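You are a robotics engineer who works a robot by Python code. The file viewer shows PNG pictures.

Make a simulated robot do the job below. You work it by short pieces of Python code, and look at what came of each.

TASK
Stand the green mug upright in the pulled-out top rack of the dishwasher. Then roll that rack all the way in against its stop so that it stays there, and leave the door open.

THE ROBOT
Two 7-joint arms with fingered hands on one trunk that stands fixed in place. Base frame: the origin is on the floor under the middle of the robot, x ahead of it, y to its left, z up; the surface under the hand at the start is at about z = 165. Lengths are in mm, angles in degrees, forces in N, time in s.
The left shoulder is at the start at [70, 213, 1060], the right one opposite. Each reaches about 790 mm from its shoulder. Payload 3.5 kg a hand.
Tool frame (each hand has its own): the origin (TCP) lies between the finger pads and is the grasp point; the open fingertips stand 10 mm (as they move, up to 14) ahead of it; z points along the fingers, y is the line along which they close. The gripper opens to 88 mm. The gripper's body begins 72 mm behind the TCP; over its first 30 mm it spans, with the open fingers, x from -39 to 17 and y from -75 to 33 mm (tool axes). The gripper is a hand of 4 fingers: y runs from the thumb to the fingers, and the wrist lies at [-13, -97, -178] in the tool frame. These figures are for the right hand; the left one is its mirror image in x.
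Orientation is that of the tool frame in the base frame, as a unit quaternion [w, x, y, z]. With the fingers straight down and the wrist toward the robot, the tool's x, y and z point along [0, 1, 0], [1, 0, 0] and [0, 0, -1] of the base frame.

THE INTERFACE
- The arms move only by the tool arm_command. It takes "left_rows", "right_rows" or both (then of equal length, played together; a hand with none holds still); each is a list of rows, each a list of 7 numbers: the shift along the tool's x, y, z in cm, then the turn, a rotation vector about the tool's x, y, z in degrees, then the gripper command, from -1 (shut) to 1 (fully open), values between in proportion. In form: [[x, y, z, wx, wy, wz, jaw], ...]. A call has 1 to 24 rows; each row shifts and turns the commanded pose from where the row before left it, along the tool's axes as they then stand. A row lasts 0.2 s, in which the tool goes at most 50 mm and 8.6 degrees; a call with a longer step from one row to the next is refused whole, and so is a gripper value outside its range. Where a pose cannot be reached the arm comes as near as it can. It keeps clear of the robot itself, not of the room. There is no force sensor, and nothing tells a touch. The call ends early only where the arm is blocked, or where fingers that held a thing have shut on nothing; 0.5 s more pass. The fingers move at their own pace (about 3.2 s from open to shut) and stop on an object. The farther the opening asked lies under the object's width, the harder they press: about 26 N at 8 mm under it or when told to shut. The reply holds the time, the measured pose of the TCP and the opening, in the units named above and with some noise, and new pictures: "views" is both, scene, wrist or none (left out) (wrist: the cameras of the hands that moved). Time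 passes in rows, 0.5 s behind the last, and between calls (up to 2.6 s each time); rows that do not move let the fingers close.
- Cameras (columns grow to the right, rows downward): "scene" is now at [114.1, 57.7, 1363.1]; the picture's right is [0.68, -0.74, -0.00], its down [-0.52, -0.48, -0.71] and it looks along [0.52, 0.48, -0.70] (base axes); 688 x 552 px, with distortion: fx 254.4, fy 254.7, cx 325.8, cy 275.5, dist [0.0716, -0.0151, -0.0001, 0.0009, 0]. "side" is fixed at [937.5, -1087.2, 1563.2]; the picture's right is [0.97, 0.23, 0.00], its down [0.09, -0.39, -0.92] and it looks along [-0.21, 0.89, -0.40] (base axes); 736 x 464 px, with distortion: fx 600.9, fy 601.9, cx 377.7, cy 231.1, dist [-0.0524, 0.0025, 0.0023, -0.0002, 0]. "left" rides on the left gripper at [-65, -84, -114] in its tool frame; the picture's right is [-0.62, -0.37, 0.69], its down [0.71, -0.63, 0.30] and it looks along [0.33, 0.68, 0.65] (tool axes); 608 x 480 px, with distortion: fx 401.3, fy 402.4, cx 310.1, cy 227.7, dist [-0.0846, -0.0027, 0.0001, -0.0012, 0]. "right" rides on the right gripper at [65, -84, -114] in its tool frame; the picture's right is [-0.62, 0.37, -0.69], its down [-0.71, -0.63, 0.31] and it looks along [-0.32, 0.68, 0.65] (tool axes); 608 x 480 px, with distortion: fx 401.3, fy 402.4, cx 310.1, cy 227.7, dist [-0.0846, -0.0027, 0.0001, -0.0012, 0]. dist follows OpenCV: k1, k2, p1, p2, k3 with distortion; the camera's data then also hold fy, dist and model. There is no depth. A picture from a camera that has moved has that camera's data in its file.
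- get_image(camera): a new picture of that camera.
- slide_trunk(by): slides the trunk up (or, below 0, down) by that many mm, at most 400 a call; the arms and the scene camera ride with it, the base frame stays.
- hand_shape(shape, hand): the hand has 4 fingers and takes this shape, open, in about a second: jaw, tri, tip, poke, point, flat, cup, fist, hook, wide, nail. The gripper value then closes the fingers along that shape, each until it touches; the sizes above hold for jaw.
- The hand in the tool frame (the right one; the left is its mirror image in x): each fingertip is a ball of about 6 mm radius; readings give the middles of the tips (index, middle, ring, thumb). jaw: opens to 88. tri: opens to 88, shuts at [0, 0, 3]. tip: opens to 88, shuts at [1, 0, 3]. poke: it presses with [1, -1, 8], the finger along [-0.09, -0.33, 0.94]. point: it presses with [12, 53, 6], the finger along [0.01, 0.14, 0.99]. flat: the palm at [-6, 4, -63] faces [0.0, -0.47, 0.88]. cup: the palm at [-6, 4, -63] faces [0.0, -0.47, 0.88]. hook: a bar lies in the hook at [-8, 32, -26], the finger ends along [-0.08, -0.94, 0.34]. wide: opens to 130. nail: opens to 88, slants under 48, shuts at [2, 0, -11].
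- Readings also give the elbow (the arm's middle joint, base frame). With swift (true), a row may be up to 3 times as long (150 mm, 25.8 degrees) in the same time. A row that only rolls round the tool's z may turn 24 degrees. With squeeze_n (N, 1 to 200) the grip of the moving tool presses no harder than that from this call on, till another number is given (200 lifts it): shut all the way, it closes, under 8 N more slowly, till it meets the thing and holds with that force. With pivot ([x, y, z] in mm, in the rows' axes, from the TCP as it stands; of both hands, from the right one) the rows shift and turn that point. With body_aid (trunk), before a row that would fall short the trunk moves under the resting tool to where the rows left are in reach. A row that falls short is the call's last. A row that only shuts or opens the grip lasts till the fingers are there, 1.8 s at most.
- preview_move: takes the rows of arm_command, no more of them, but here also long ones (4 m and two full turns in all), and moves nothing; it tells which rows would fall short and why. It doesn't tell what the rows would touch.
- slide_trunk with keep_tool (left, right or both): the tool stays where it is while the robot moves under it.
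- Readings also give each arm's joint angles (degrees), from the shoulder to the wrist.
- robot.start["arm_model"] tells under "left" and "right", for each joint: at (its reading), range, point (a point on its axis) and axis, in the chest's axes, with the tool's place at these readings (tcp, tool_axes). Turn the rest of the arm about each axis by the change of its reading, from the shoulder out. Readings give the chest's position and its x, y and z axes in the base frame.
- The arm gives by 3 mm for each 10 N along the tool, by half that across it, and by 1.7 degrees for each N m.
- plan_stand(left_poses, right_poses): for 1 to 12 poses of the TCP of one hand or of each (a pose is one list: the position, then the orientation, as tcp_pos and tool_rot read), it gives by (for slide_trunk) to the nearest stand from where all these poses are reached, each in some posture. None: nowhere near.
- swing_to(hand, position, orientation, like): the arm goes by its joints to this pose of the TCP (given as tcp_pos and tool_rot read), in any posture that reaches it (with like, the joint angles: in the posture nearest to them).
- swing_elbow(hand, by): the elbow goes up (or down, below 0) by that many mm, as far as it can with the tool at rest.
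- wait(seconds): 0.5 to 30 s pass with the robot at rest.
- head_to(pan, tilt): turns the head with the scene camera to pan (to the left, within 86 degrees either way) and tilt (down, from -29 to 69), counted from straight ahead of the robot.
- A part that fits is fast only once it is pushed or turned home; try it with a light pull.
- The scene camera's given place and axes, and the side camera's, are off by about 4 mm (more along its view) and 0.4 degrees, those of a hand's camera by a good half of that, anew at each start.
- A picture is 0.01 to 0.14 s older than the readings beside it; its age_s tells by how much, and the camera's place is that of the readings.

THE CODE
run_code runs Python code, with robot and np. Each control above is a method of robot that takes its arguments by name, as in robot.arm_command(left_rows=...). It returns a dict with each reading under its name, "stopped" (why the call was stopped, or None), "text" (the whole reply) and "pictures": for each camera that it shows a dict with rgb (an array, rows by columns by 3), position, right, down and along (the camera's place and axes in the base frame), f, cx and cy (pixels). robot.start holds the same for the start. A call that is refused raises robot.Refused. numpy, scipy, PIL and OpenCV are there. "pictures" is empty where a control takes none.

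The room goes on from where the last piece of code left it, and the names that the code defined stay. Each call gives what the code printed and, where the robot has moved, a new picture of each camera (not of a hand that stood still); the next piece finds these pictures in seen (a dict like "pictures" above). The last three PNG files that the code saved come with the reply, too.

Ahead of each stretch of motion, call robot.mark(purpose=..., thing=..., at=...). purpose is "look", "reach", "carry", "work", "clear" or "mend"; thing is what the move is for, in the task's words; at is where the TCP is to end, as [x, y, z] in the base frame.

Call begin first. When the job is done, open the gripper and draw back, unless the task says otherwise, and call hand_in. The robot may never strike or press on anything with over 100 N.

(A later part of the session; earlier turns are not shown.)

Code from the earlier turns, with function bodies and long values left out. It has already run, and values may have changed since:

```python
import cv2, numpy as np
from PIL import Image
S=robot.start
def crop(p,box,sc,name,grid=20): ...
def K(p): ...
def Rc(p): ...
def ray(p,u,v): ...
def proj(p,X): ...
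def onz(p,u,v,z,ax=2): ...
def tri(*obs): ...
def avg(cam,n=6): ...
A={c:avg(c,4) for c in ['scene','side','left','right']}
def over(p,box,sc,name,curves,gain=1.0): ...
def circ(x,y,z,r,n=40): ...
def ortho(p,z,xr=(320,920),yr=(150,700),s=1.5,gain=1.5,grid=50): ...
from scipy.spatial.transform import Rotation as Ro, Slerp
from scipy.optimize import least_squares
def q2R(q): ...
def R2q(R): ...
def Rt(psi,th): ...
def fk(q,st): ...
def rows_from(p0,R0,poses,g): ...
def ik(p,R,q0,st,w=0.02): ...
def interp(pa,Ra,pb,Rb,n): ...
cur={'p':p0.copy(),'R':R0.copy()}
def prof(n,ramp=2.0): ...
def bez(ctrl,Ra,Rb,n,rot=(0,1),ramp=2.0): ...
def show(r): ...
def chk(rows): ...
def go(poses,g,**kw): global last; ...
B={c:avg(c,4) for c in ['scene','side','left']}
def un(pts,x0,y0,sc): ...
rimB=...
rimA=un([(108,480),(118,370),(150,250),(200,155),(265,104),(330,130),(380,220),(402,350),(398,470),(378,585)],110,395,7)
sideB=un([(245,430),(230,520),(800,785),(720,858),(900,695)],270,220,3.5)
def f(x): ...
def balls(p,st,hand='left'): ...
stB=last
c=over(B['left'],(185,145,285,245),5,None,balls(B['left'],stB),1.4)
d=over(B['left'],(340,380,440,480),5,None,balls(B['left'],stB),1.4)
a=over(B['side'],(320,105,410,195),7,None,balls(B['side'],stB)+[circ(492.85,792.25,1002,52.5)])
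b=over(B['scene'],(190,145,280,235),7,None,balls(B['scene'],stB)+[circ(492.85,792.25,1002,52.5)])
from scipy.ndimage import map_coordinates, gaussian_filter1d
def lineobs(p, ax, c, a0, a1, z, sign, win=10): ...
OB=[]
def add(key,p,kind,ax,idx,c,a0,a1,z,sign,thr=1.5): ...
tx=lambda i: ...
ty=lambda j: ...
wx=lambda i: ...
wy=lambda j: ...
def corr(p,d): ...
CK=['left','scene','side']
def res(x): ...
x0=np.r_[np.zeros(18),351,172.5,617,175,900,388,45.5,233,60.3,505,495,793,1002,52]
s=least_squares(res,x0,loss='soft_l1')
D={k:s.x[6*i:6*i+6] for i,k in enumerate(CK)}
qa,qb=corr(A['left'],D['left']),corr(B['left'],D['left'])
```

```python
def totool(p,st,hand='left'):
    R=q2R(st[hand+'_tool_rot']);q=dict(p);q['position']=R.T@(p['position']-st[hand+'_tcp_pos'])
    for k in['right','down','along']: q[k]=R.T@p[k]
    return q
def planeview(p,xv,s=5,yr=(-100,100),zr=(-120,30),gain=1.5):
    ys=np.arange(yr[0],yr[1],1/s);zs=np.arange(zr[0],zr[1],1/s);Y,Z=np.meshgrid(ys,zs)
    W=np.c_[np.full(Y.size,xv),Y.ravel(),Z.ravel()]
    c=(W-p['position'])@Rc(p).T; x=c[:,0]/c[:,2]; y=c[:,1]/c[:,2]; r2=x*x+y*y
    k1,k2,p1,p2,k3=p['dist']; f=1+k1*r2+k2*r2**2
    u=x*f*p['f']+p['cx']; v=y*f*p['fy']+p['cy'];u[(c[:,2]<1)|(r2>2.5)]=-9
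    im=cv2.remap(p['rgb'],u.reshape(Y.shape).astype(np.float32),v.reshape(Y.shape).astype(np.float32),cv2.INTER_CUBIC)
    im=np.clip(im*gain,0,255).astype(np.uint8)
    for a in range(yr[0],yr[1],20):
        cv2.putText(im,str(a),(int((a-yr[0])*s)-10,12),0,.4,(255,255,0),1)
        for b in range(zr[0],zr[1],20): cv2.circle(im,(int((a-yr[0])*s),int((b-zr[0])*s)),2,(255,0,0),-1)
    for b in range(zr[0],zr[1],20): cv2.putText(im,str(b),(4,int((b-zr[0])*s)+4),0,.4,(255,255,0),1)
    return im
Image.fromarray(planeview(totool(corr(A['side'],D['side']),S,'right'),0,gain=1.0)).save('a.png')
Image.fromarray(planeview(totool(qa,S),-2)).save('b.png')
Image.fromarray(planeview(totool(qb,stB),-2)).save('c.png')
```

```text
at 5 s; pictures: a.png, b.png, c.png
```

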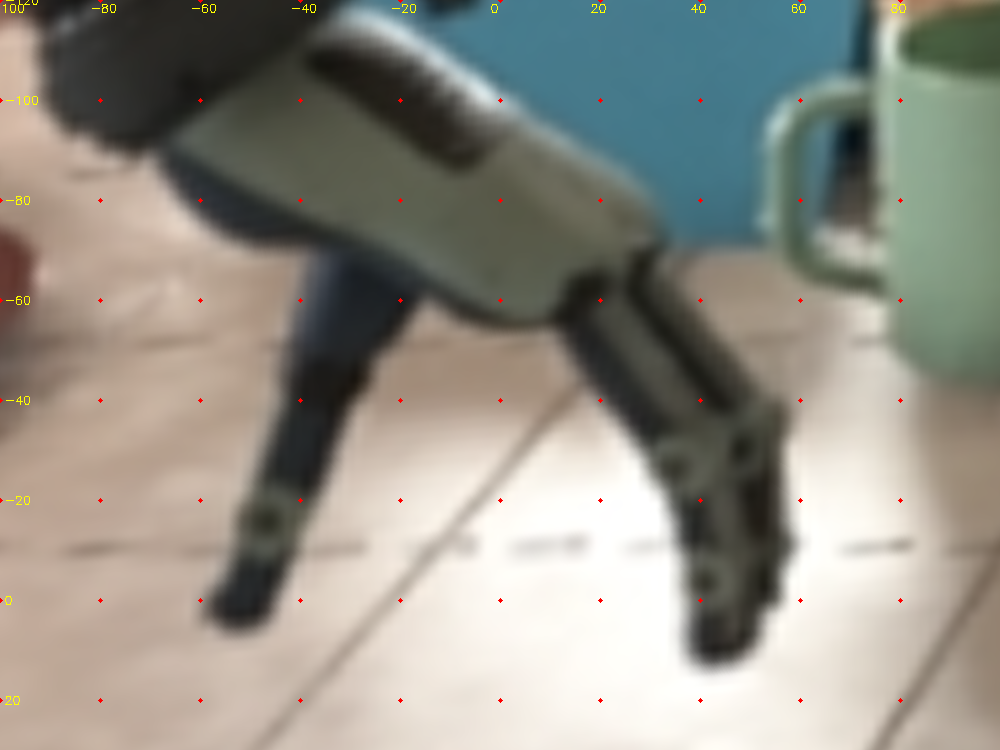

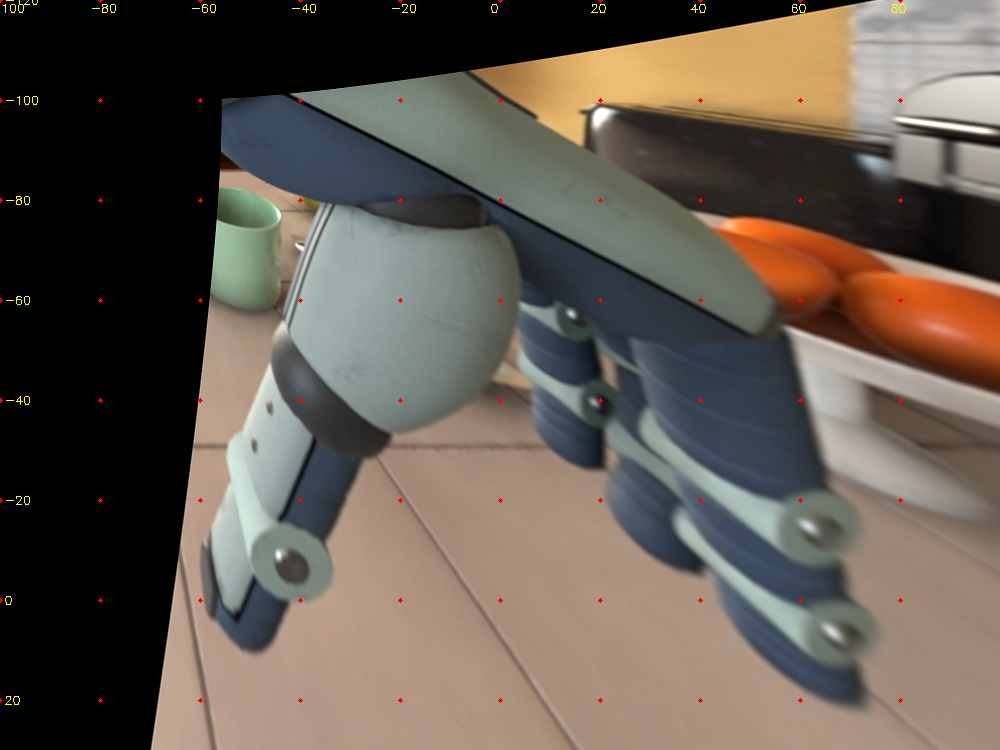

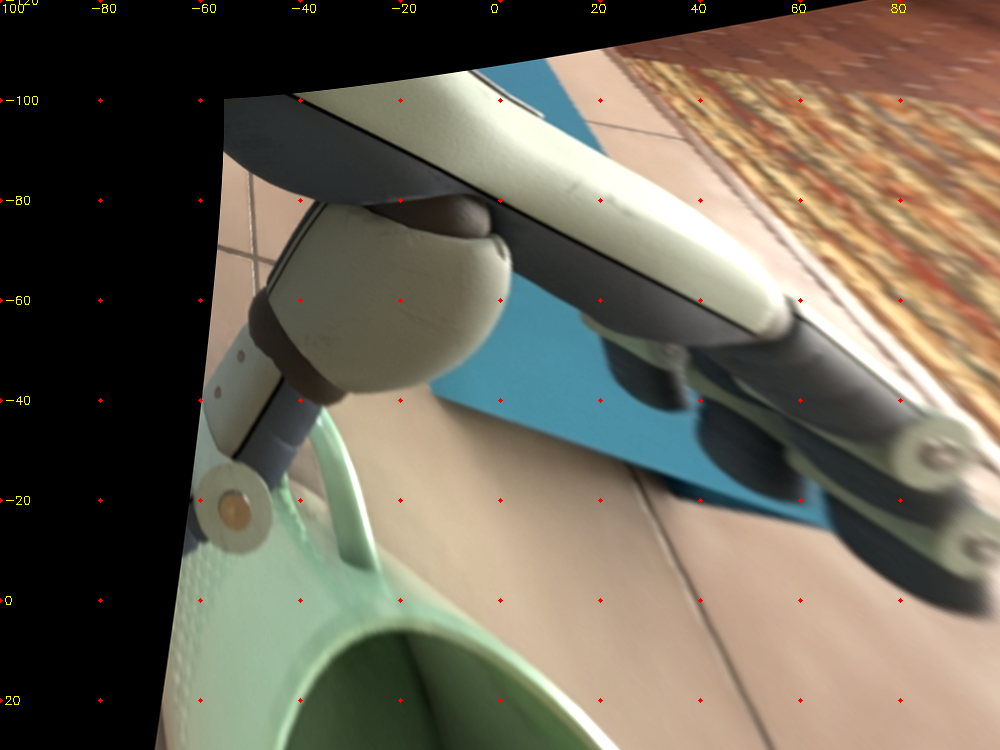

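```python
def planeview2(p,o,e1,e2,r1,r2,s=5,gain=1.5):
    a=np.arange(r1[0],r1[1],1/s);b=np.arange(r2[0],r2[1],1/s);Y,Z=np.meshgrid(a,b)
    W=np.array(o)+Y.ravel()[:,None]*np.array(e1)+Z.ravel()[:,None]*np.array(e2)
    c=(W-p['position'])@Rc(p).T; x=c[:,0]/c[:,2]; y=c[:,1]/c[:,2]; rr=x*x+y*y
    k1,k2,p1,p2,k3=p['dist']; f=1+k1*rr+k2*rr**2
    u=(x*f+2*p1*x*y+p2*(rr+2*x*x))*p['f']+p['cx']; v=(y*f+p1*(rr+2*y*y)+2*p2*x*y)*p['fy']+p['cy'];u[(c[:,2]<1)|(rr>2.5)]=-9
    im=cv2.remap(p['rgb'],u.reshape(Y.shape).astype(np.float32),v.reshape(Y.shape).astype(np.float32),cv2.INTER_CUBIC)
    im=np.clip(im*gain,0,255).astype(np.uint8)
    for i in range(r1[0],r1[1],20):
        cv2.putText(im,str(i),(int((i-r1[0])*s)-10,12),0,.4,(255,255,0),1)
        for j in range(r2[0],r2[1],20): cv2.circle(im,(int((i-r1[0])*s),int((j-r2[0])*s)),2,(255,0,0),-1)
    for j in range(r2[0],r2[1],20): cv2.putText(im,str(j),(4,int((j-r2[0])*s)+4),0,.4,(255,255,0),1)
    return im
sB=corr(B['side'],D['side'])
Image.fromarray(planeview2(totool(sB,stB),[0,0,0],[1,0,0],[0,0,1],(-80,80),(-140,20),gain=2.5)).save('a.png')
MC=np.array([494.8,792.4,1004.5])
Image.fromarray(np.hstack([planeview2(sB,MC,[1,0,0],[0,0,-1],(-120,20),(-20,120),gain=1.0),planeview2(qb,MC,[1,0,0],[0,0,-1],(-120,20),(-20,120),gain=1.3)])).save('b.png')
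for z in (985,990,995): print(z,onz(qb,349,367,z)-MC,onz(qb,303,378,z)-MC)
for psi in (20,28,36):
  for th in (42,46,50,54):
    R=Rt(psi,th);p=MC+R[:,1]*51.5-[0,0,18]
    r=robot.preview_move(left_rows=rows_from(cur['p'],cur['R'],bez([cur['p'],p-R[:,2]*50,p],cur['R'],R,8),1));print(psi,th,p,r['text'].split('left fingertips')[0][:300])
```

```text
985 [-53.71 -10.51 -19.5 ] [-76.96 -13.67 -19.5 ]
990 [-54.79 -13.14 -14.5 ] [-77.39 -16.21 -14.5 ]
995 [-55.86 -15.77  -9.5 ] [-77.82 -18.75  -9.5 ]
20 42 [477.19 840.79 986.5 ] every row is in reach

20 46 [477.19 840.79 986.5 ] every row is in reach

20 50 [477.19 840.79 986.5 ] every row is in reach

20 54 [477.19 840.79 986.5 ] every row is in reach

28 42 [470.62 837.87 986.5 ] every row is in reach

28 46 [470.62 837.87 986.5 ] every row is in reach

28 50 [470.62 837.87 986.5 ] every row is in reach

28 54 [470.62 837.87 986.5 ] every row is in reach

36 42 [464.53 834.06 986.5 ] every row is in reach

36 46 [464.53 834.06 986.5 ] every row is in reach

36 50 [464.53 834.06 986.5 ] every row is in reach

36 54 [464.53 834.06 986.5 ] every row is in reach
at 5 s; pictures: scene, side, a.png, b.png
```

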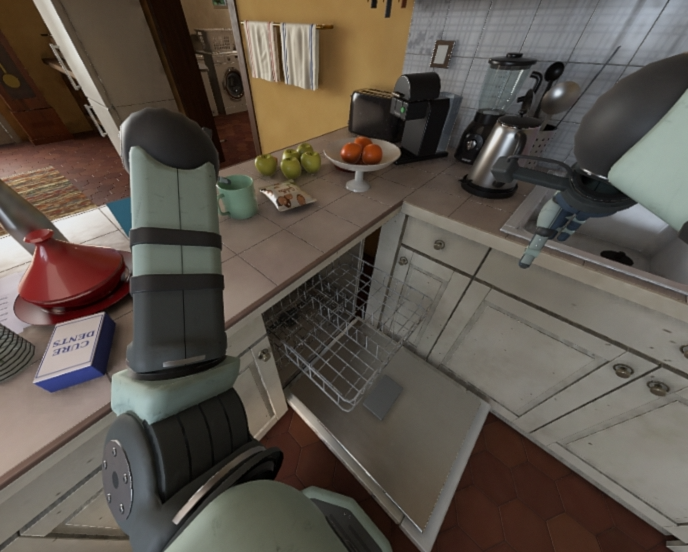

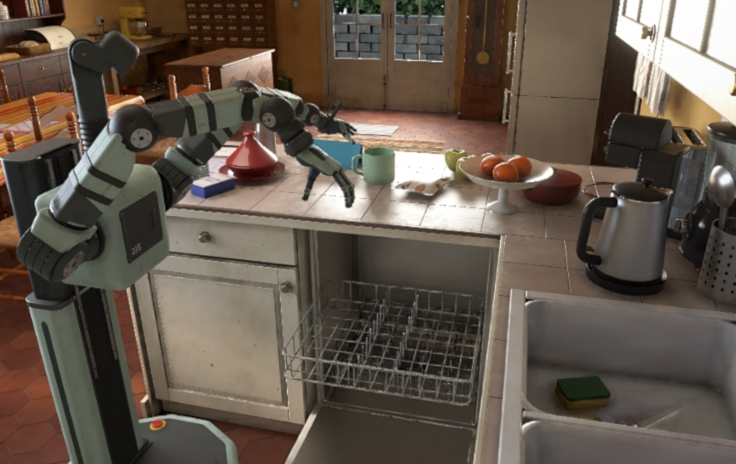

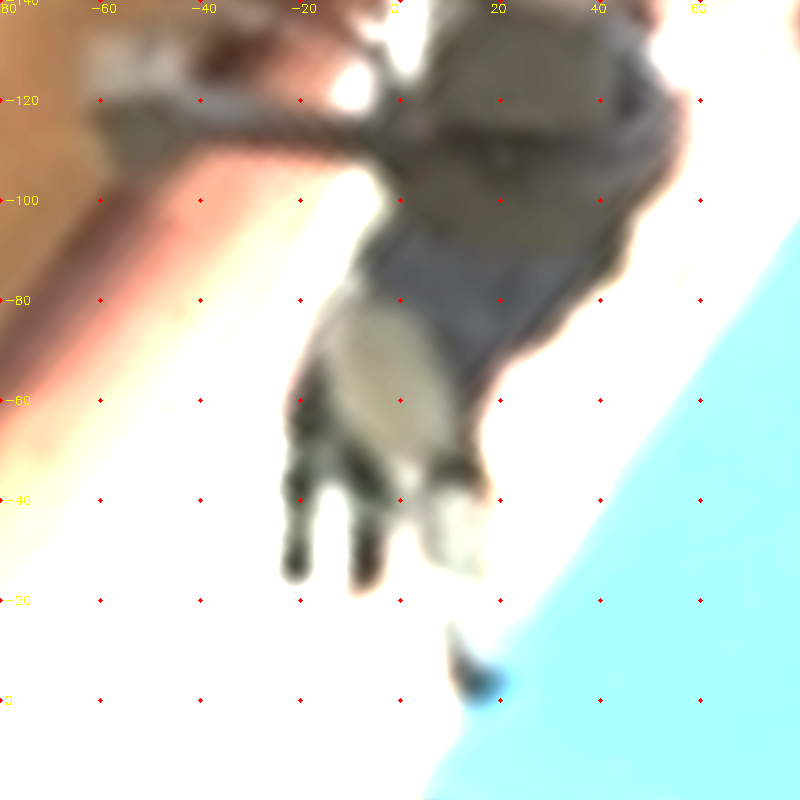

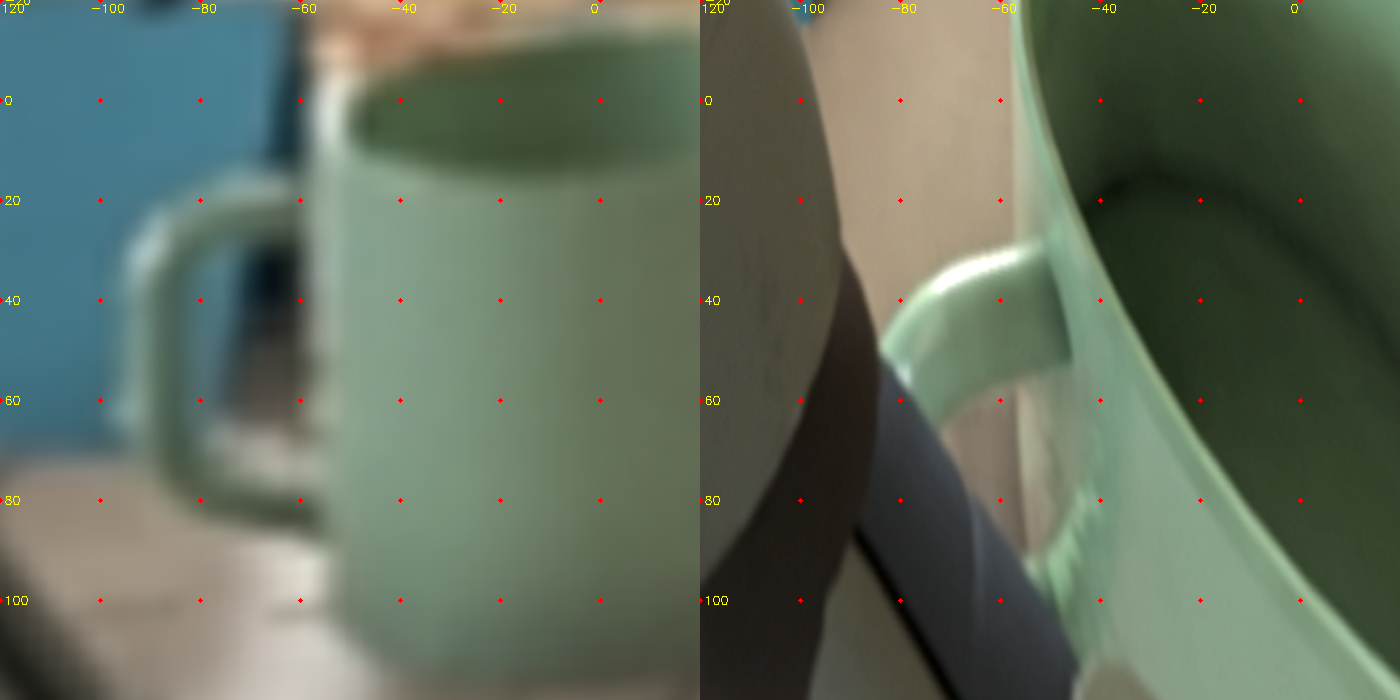

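```python
Rg=Rt(28,44); pg=MC+Rg[:,1]*51.5-[0,0,22]
off=np.array([1.0,1.8,0.7])
poses=bez([cur['p'],pg-Rg[:,2]*80,pg-Rg[:,2]*45,pg+off],cur['R'],Rg,12,rot=(0,.6))
def clear(X):
    r=np.linalg.norm(X[:2]-MC[:2]);return np.hypot(max(abs(r-52)-2,0),max(X[2]-MC[2],0))-6
cl=np.array([[clear(p+R@np.array(t)) for t in ([0,-71,-12],[0,-50,1],[0,-26,5],[23,26,3],[9,26,5],[-5,26,5])] for p,R in poses]);print(cl.min(0))
if cl.min()>6:
    robot.mark(purpose='reach',thing='green mug',at=pg.tolist())
    g=np.maximum(-0.42,1-0.16*np.arange(1,13))
    r=go(poses,g)
```

```text
[11.4  13.19  8.67 19.64 18.63 18.31]
12 rows; max step 9.746631789948037 2.393971447075386
stopped None
t 8.1
left_tcp_pos [471.7, 840.5, 984.4]
left_tool_rot [0.364, -0.227, 0.899, 0.09]
left_grip_width 38.1
left_fingertips [[-4.9, 25.0, 2.8], [10.5, 24.8, 2.7], [23.7, 24.5, 0.2], [-0.7, -25.3, 2.3]]
left_joint angles [118.2, 43.9, -50.8, 34.3, -4.4, -26.5, 92.7]
left_elbow [249.4, 432.5, 1135.1]
chest position [2.5, 3.5, 1059.0]
err [0.08 0.83 1.2 ] [-0.04 -0.04 -0.33]
at 8 s; pictures: scene, left, side
```

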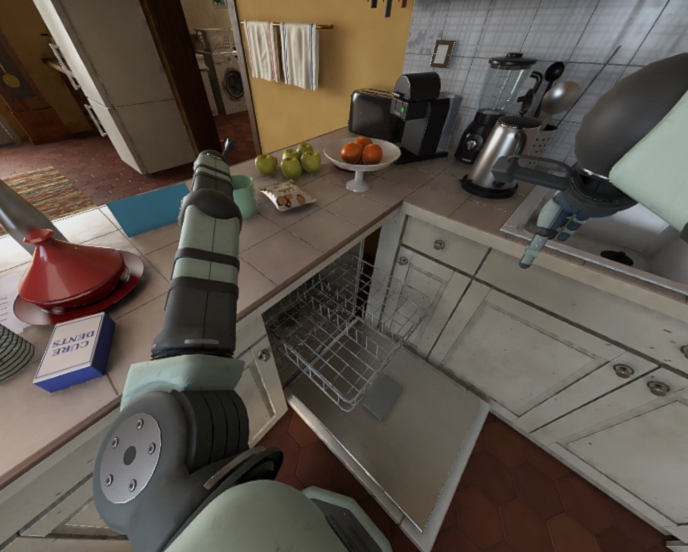

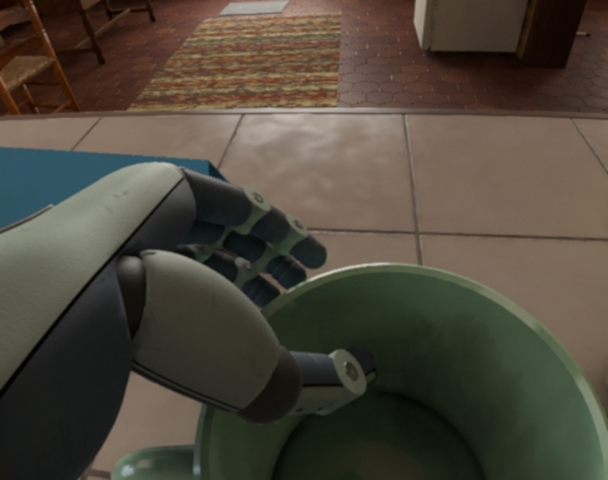

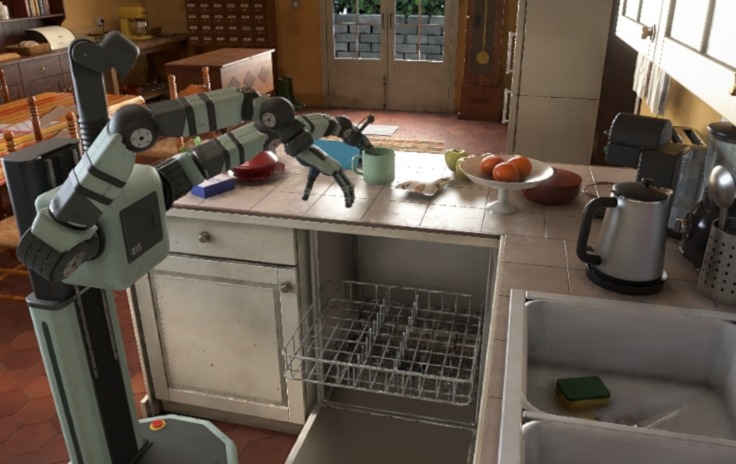

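```python
C={c:avg(c,3) for c in ['side','left']}; stC=last
qc=corr(C['left'],D['left'])
over(qc,(90,150,608,480),2,'a.png',[circ(*MC[:2],1003.7,52.3,120)],1.4)
crop(C['side'],(320,100,420,195),8,'b.png',10)
```

```text
at 8 s; pictures: a.png, b.png
```

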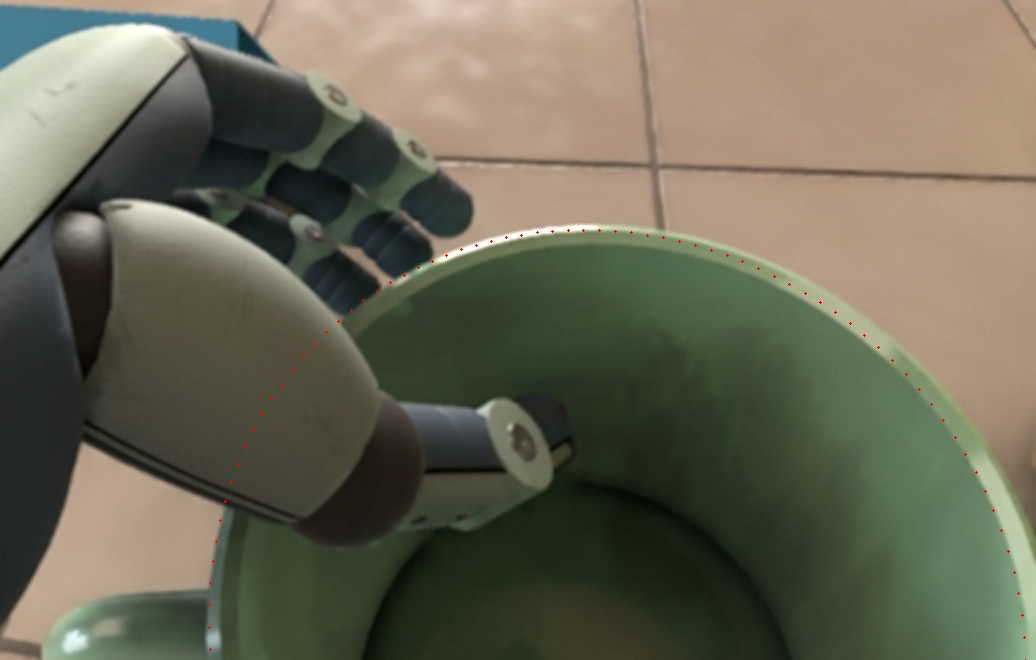

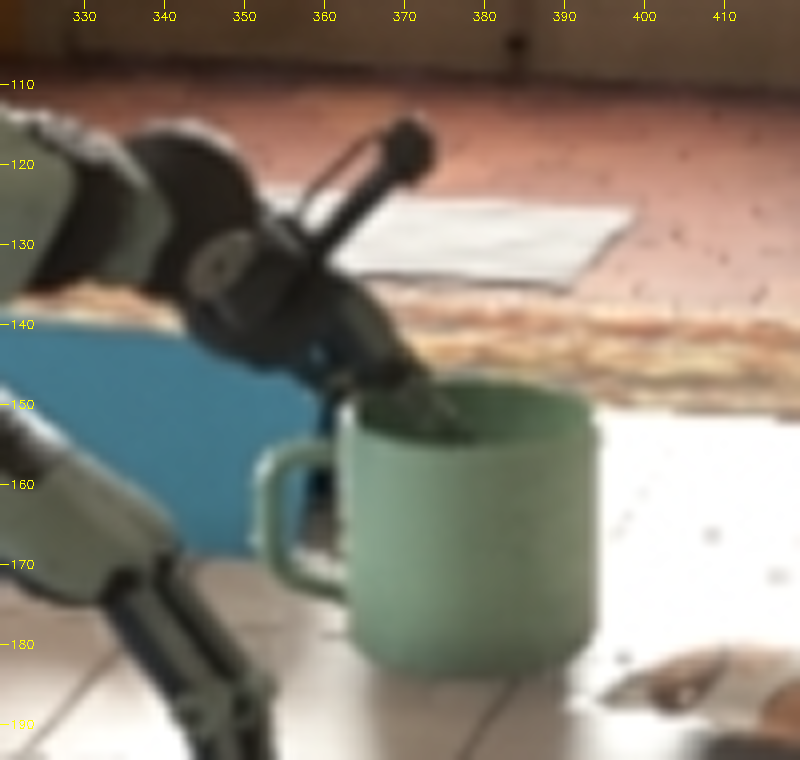

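```python
p1=cur['p']-Rg[:,1]*1.2-[0,0,1.5]
r=go([(p1,Rg),(p1,Rg),(p1,Rg)],[-0.6,-1,-1])
E={c:avg(c,3) for c in ['side','left']}; stE=last
qe=corr(E['left'],D['left'])
over(qe,(90,150,608,480),2,'a.png',[circ(*MC[:2],1003.7,52.3,120)],1.4)
crop(E['side'],(320,100,420,195),8,'b.png',10)
```

```text
3 rows; max step 1.9209372712298558 9.607365470383426e-15
stopped None
t 11.5
left_tcp_pos [471.5, 839.1, 983.4]
left_tool_rot [0.363, -0.226, 0.899, 0.091]
left_grip_width 0.7
left_fingertips [[-4.2, 4.3, 2.0], [5.1, 4.3, 3.0], [22.9, 1.8, -0.2], [-1.6, -5.7, 2.0]]
left_joint angles [118.9, 42.9, -51.2, 36.5, -4.1, -25.3, 92.6]
left_elbow [256.0, 427.6, 1138.4]
chest position [4.5, 2.6, 1058.0]
err [-0.69  0.49  1.7 ] [-0.13  0.03 -0.17]
at 11 s; pictures: scene, left, side, a.png, b.png
```

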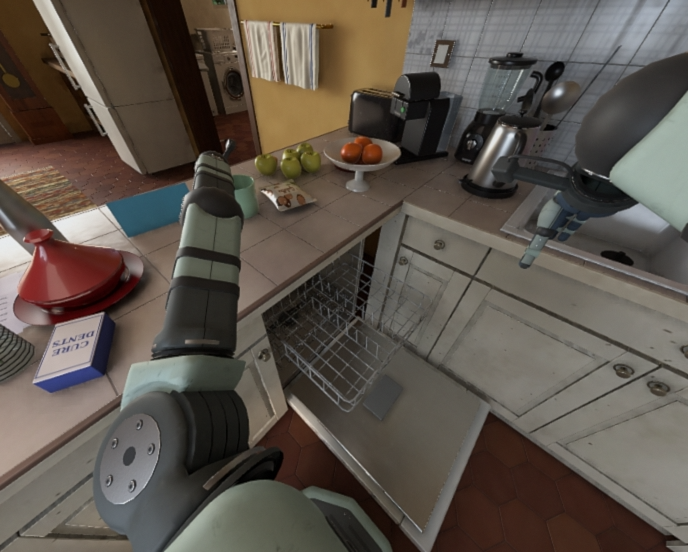

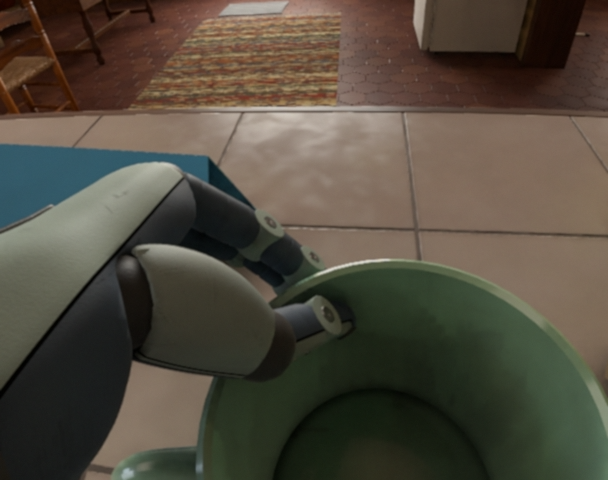

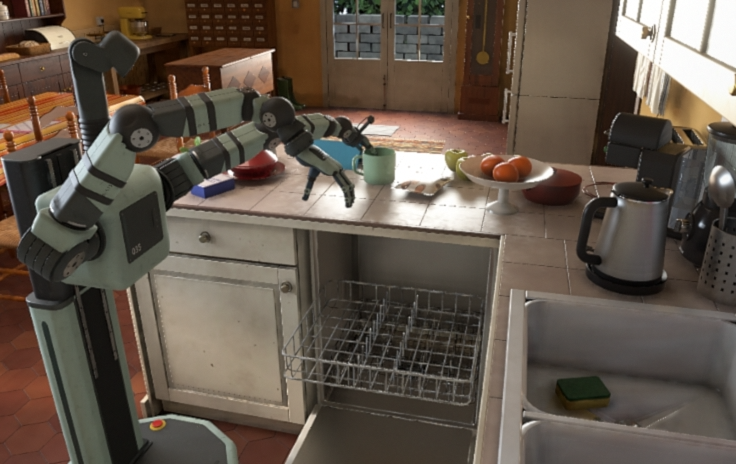

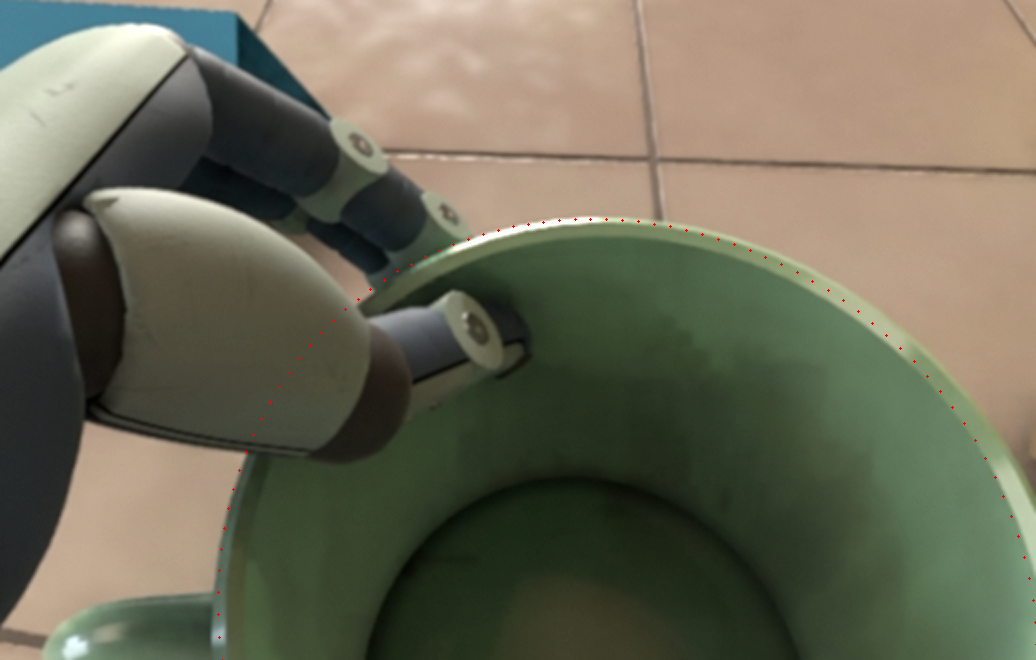

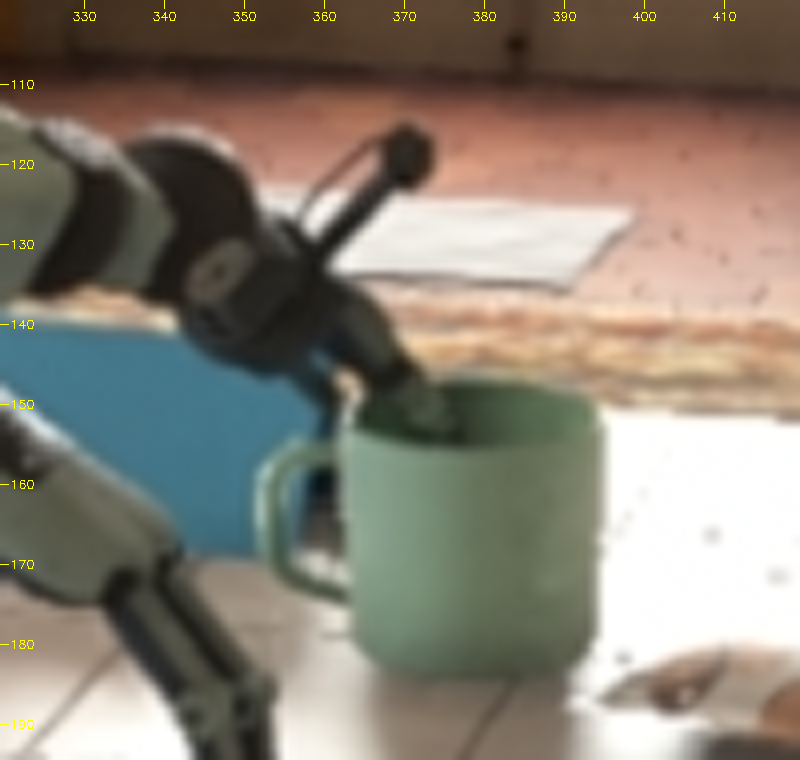

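```python
robot.mark(purpose='carry',thing='green mug',at=[418,358,594])
c0=cur['p'].copy()
poses=bez([c0,c0+[0,0,22],c0+[-3,-12,36]],Rg,Rg,5)
r=go(poses,-1)
F={c:avg(c,3) for c in ['side','left']}; stF=last
qf=corr(F['left'],D['left'])
def T(st): return np.array(st['left_tcp_pos']),q2R(st['left_tool_rot'])
def carry(X,sa,sb):
    pa,Ra=T(sa);pb,Rb=T(sb);return (X-pa)@Ra@Rb.T+pb
rim0=circ(MC[0]+.5,MC[1]-.5,1003.7,52.3,120)
over(qf,(90,150,608,480),2,'a.png',[carry(rim0,stE,stF)],1.4)
over(corr(F['side'],D['side']),(320,100,420,195),8,'b.png',[carry(rim0,stE,stF)])
```

```text
5 rows; max step 10.798616628425599 7.933848723905518e-15
stopped None
t 13.0
left_tcp_pos [467.2, 825.3, 1019.1]
left_tool_rot [0.363, -0.226, 0.899, 0.092]
left_grip_width 0.6
left_fingertips [[-4.2, 4.3, 2.0], [7.2, 4.5, 3.1], [22.9, 1.8, -0.2], [-0.8, -6.8, 1.7]]
left_joint angles [126.3, 38.4, -54.9, 43.5, -3.6, -25.3, 90.2]
left_elbow [252.8, 415.9, 1177.1]
chest position [4.6, 2.9, 1058.1]
err [-1.99 -1.31  1.4 ] [-0.23  0.   -0.13]
at 13 s; pictures: scene, left, side, a.png, b.png
```

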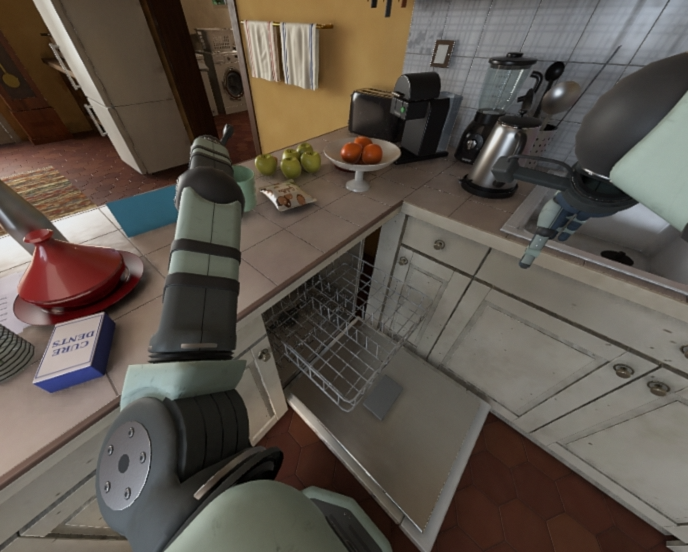

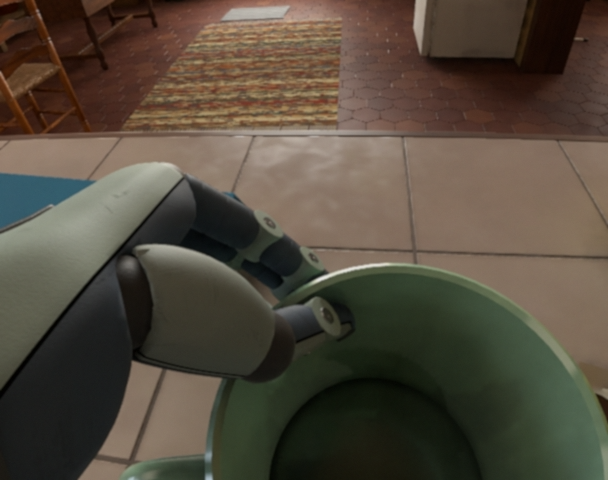

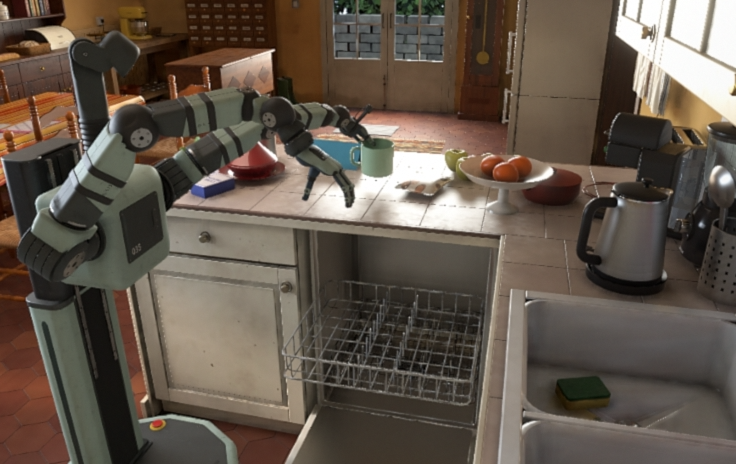

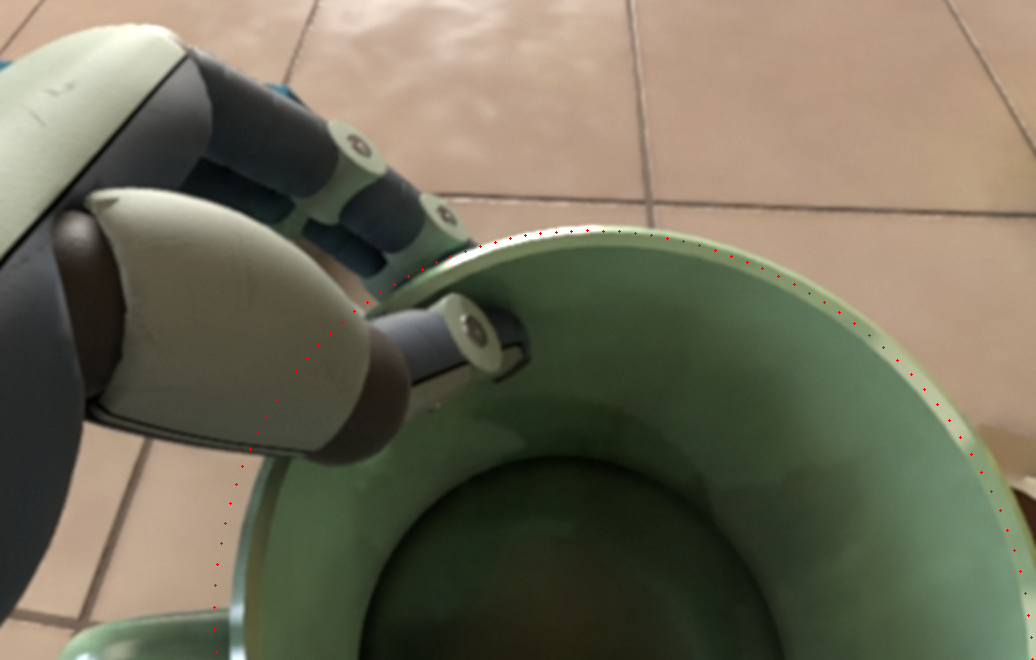

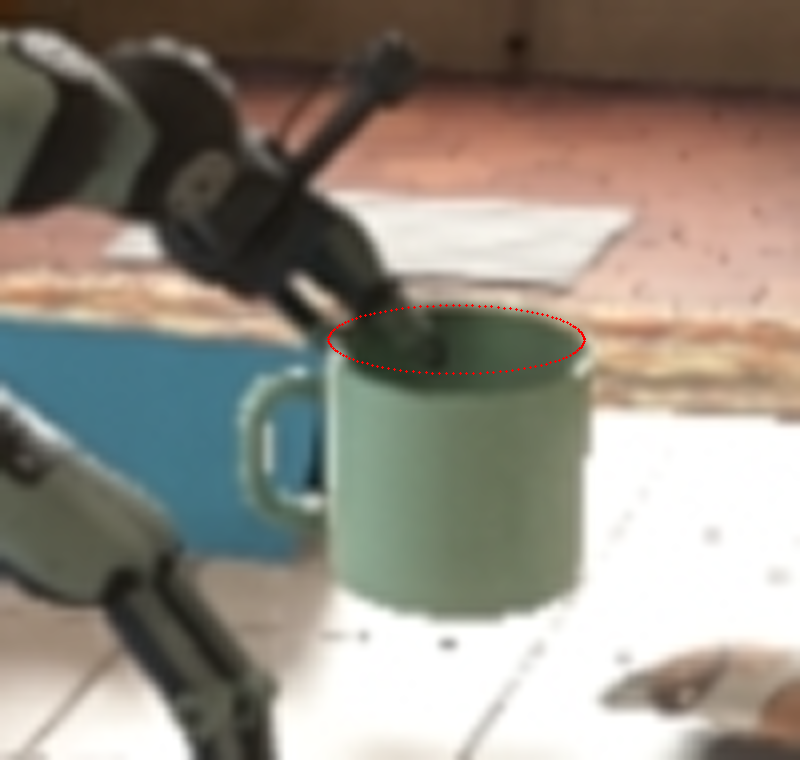

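```python
rimE=un([(216,640),(222,550),(245,470),(390,282),(470,243),(590,220),(700,232),(800,270),(900,338),(980,435),(1025,530)],90,150,2)
botE=un([(368,650),(385,590),(430,530),(500,490),(580,477),(660,493),(730,540),(780,605),(797,655)],90,150,2)
rimF=un([(237,640),(243,550),(268,470),(405,288),(480,251),(590,230),(700,241),(800,279),(900,352),(975,447),(1022,555)],90,150,2)
botF=un([(360,650),(372,580),(420,508),(490,467),(560,456),(650,473),(720,522),(768,590),(783,650)],90,150,2)
def onplane(p,uv,c,n):
    o,d=ray(p,*uv);return o+d*((c-o)@n)/(d@n)
def mugres(p,rim,bot,c,n,rb,hb):
    return [np.linalg.norm(onplane(p,u,c,n)-c)-52.3 for u in rim]+[np.linalg.norm(onplane(p,u,c-n*hb,n)-(c-n*hb))-rb for u in bot]
nn=lambda a,b:np.array([a,b,1])/np.linalg.norm([a,b,1])
s=least_squares(lambda x:mugres(qe,rimE,botE,x[:3],nn(x[5],x[6]),x[3],x[4])+[x[5]*60,x[6]*60],[*MC,40,95,0,0]);print(s.x,np.degrees(s.x[5:]),s.fun);rb,hb=s.x[3:5];cE=s.x[:3]
def fitmug(p,rim,bot,c0):
    s=least_squares(lambda x:mugres(p,rim,bot,x[:3],nn(x[3],x[4]),rb,hb),[*c0,0,0]);print(s.x[:3],np.degrees(s.x[3:]),s.fun);return s.x[:3],nn(*s.x[3:])
cF,nF=fitmug(qf,rimF,botF,MC+[0,-12,35])
pF,RF=T(stF); cT=RF.T@(cF-pF); nT=RF.T@nF; print(cT,nT)
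def level(R,nT):
    n=R@nT;a=np.cross(n,[0,0,1]);return Ro.from_rotvec(a/np.linalg.norm(a)*np.arcsin(np.linalg.norm(a))).as_matrix()@R
for psi in (28,38,48):
    Rp=level(Rt(psi,44),nT); pp=np.array([454,320,513+101.])-Rp@cT
    c0=cur['p']
    poses=bez([c0,[450,600,1075],[425,300,1120],[420,290,1050],[420,335,850],pp+[0,0,80]],Rg,Rp,24,rot=(0.05,1))
    print(psi,pp,robot.preview_move(left_rows=rows_from(cur['p'],cur['R'],poses[1:]+[(pp,Rp)],-1))['text'])
print(np.array([p for p,R in poses]).round())
```

```text
[ 495.42  791.04 1004.88   47.93   91.98   -0.01    0.  ] [-0.71  0.08] [ 0.41  0.1  -0.34 -0.1  -0.18  0.18  0.26  0.14  0.22 -0.26 -0.5  -0.41  0.55  0.36 -0.69 -0.65  0.29  0.45  0.52 -0.41 -0.74  0.09]
[ 494.45  776.24 1037.59] [ 2.1  -5.04] [ 0.17  0.05 -0.54  0.03 -0.12 -0.13  0.08  0.29  0.2  -0.17 -0.47 -0.3   0.96  0.8  -0.44 -1.07  0.    0.55  0.86 -0.31]
[-13.46 -56.09 -12.82] [-0.68 -0.09 -0.72]
28 [427.73 367.33 590.3 ] every row is in reach
left fingertips at the last pose, as now bent (base frame): [[429.0, 372.0, 592.0], [423.0, 368.0, 584.0], [412.0, 359.0, 575.0], [433.0, 361.0, 591.0]]
38 [419.91 362.05 590.3 ] every row is in reach
left fingertips at the last pose, as now bent (base frame): [[421.0, 366.0, 592.0], [415.0, 361.0, 584.0], [406.0, 350.0, 575.0], [426.0, 356.0, 591.0]]
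48 [413.13 355.49 590.3 ] every row is in reach
left fingertips at the last pose, as now bent (base frame): [[412.0, 361.0, 592.0], [408.0, 355.0, 584.0], [401.0, 343.0, 575.0], [419.0, 352.0, 591.0]]
[[ 468.  812. 1021.]
 [ 465.  779. 1029.]
 [ 462.  743. 1037.]
 [ 459.  706. 1045.]
 [ 456.  670. 1052.]
 [ 453.  633. 1058.]
 [ 449.  596. 1063.]
 [ 446.  559. 1066.]
 [ 443.  521. 1068.]
 [ 439.  484. 1068.]
 [ 436.  447. 1065.]
 [ 432.  411. 1056.]
 [ 429.  377. 1040.]
 [ 425.  351. 1013.]
 [ 423.  336.  979.]
 [ 421.  330.  942.]
 [ 420.  329.  905.]
 [ 419.  331.  867.]
 [ 418.  334.  830.]
 [ 417.  339.  793.]
 [ 416.  344.  756.]
 [ 415.  349.  719.]
 [ 414.  354.  685.]
 [ 413.  355.  670.]]
at 13 s; pictures: scene, side
```

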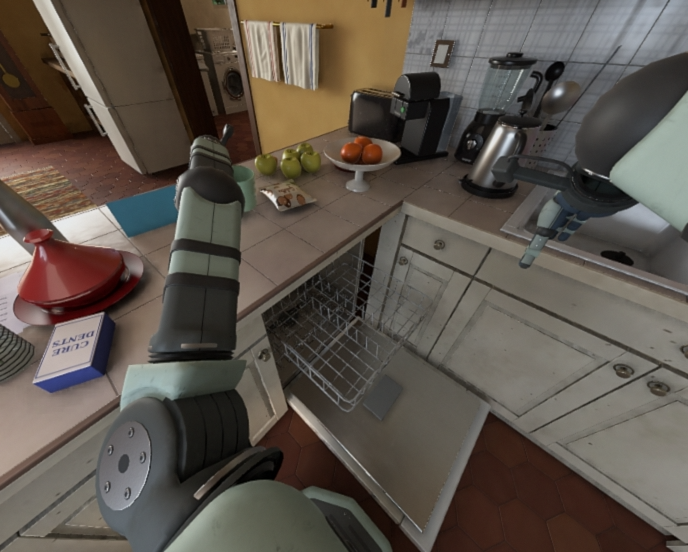

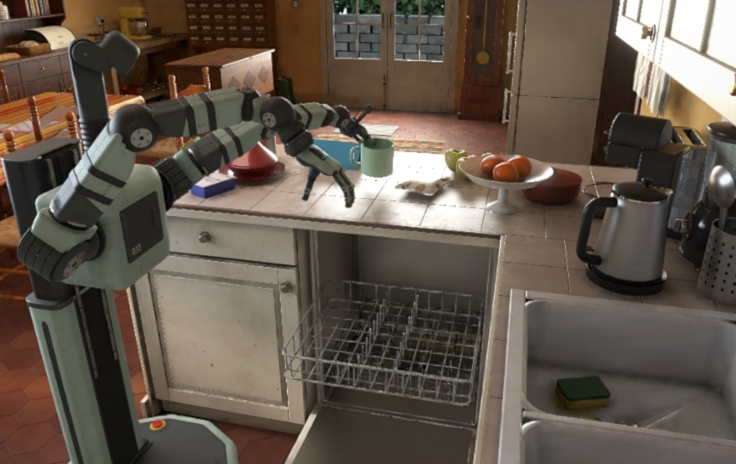

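```python
Rp=level(Rt(46,44),nT); pp=np.array([454,320,614.])-Rp@cT
robot.mark(purpose='carry',thing='green mug',at=pp.tolist())
c0=cur['p'].copy()
full=bez([c0,[450,600,1060],[425,300,1100],[420,290,1050],[420,335,850],pp+[0,0,60]],Rg,Rp,400,rot=(0.03,.9),ramp=.01)
cut=262
i1=np.round(prof(19,2.5)*cut).astype(int); i2=np.round(cut+prof(11,2.5)*(399-cut)).astype(int)
print(full[cut][0])
r=go([full[i] for i in i1],-1)
if r['stopped'] is None and r['left_elbow'][1]<280 and np.linalg.norm(np.array(r['left_tcp_pos'])-cur['p'])<8:
    r=go([full[i] for i in i2],-1)
print(r['text'])
```

```text
[421.58 330.39 941.47]
19 rows; max step 34.2168630727565 0.8633012173564983
stopped None
t 18.5
left_tcp_pos [422.6, 329.1, 942.6]
left_tool_rot [0.356, -0.337, 0.866, 0.099]
left_grip_width 0.6
left_fingertips [[-3.0, 4.7, 2.5], [6.7, 5.9, 4.6], [22.9, 1.8, -0.2], [-0.2, -4.8, 1.8]]
left_joint angles [150.9, -8.8, 16.3, 126.4, 57.6, -25.4, 140.6]
left_elbow [236.1, 156.7, 1301.7]
chest position [3.1, 1.3, 1058.7]
err [ 1.02 -1.29  1.13] [ 0.05  0.56 -0.03]
11 rows; max step 32.07843300629278 0.8093448912717203
stopped None
t 21.1
left_tcp_pos [414.6, 355.3, 651.2]
left_tool_rot [0.355, -0.38, 0.848, 0.105]
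left_grip_width 0.4
left_fingertips [[-3.0, 4.7, 2.5], [8.4, 5.1, 3.6], [22.9, 1.8, -0.2], [-0.2, -4.8, 1.8]]
left_joint angles [93.7, -7.0, 7.2, 96.8, 56.9, -4.7, 160.3]
left_elbow [365.8, 176.8, 1049.6]
chest position [3.6, 1.3, 1058.5]
err [ 0.21 -1.6   0.9 ] [-0.17  0.26 -0.07]
t: 21.1
left_tcp_pos: [414.6, 355.3, 651.2]
left_tool_rot: [0.355, -0.38, 0.848, 0.105]
left_grip_width: 0.4
left_shape: wide
left_fingertips: [[-3.0, 4.7, 2.5], [8.4, 5.1, 3.6], [22.9, 1.8, -0.2], [-0.2, -4.8, 1.8]]
left_joint angles: [93.7, -7.0, 7.2, 96.8, 56.9, -4.7, 160.3]
left_elbow: [365.8, 176.8, 1049.6]
right_tcp_pos: [560.6, 43.8, 1112.8]
right_tool_rot: [0.0, 0.707, 0.707, -0.001]
right_grip_width: 87.5
right_shape: jaw
right_fingertips: [[4.8, 48.1, 2.0], [-9.1, 49.7, 2.8], [-22.9, 50.5, 0.4], [-0.6, -49.9, 1.1]]
right_joint angles: [148.4, -14.3, 46.9, 60.6, 54.8, -40.7, -10.2]
right_elbow: [236.1, -123.0, 1289.1]
left joints allow a turn about the tool's z of: [50.0, -110.0]
trunk travel left (down, up): [-623.0, 217.0]
chest position: [3.6, 1.3, 1058.5]
chest axes: [[1.0, 0.0, -0.0038], [0.0, 1.0, -0.0011], [0.0038, 0.0011, 1.0]]
head pan, tilt: [42.6, 44.6]
at 21 s; pictures: scene, left, side
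```

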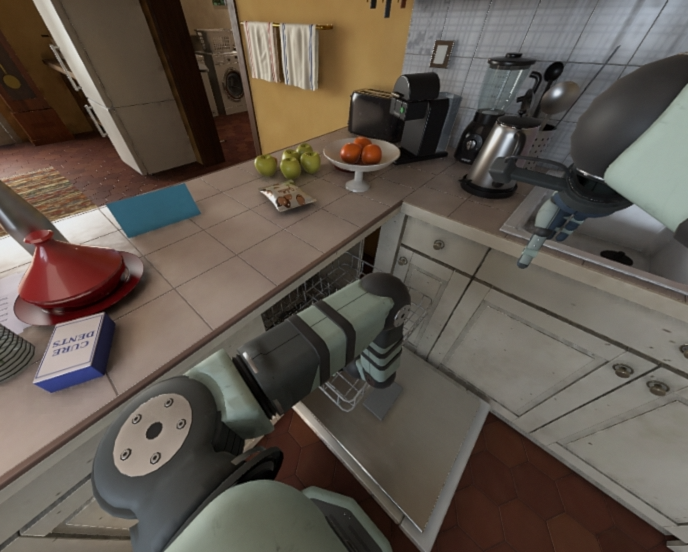

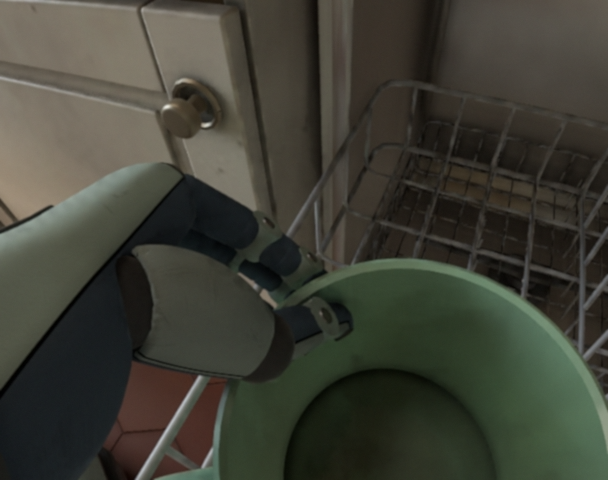

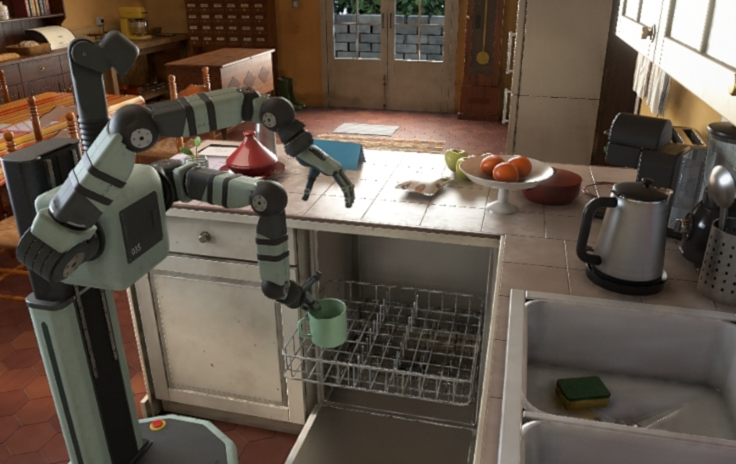

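```python
G={c:avg(c,4) for c in ['side','left']}; stG=last
qg=corr(G['left'],D['left'])
over(qg,(90,150,608,480),2,'a.png',[],1.5)
Image.fromarray(ortho(qg,511,(300,700),(250,720),2,2.2)).save('b.png')
crop(G['side'],(270,260,400,400),7,'c.png',10)
```

```text
at 21 s; pictures: a.png, b.png, c.png
```

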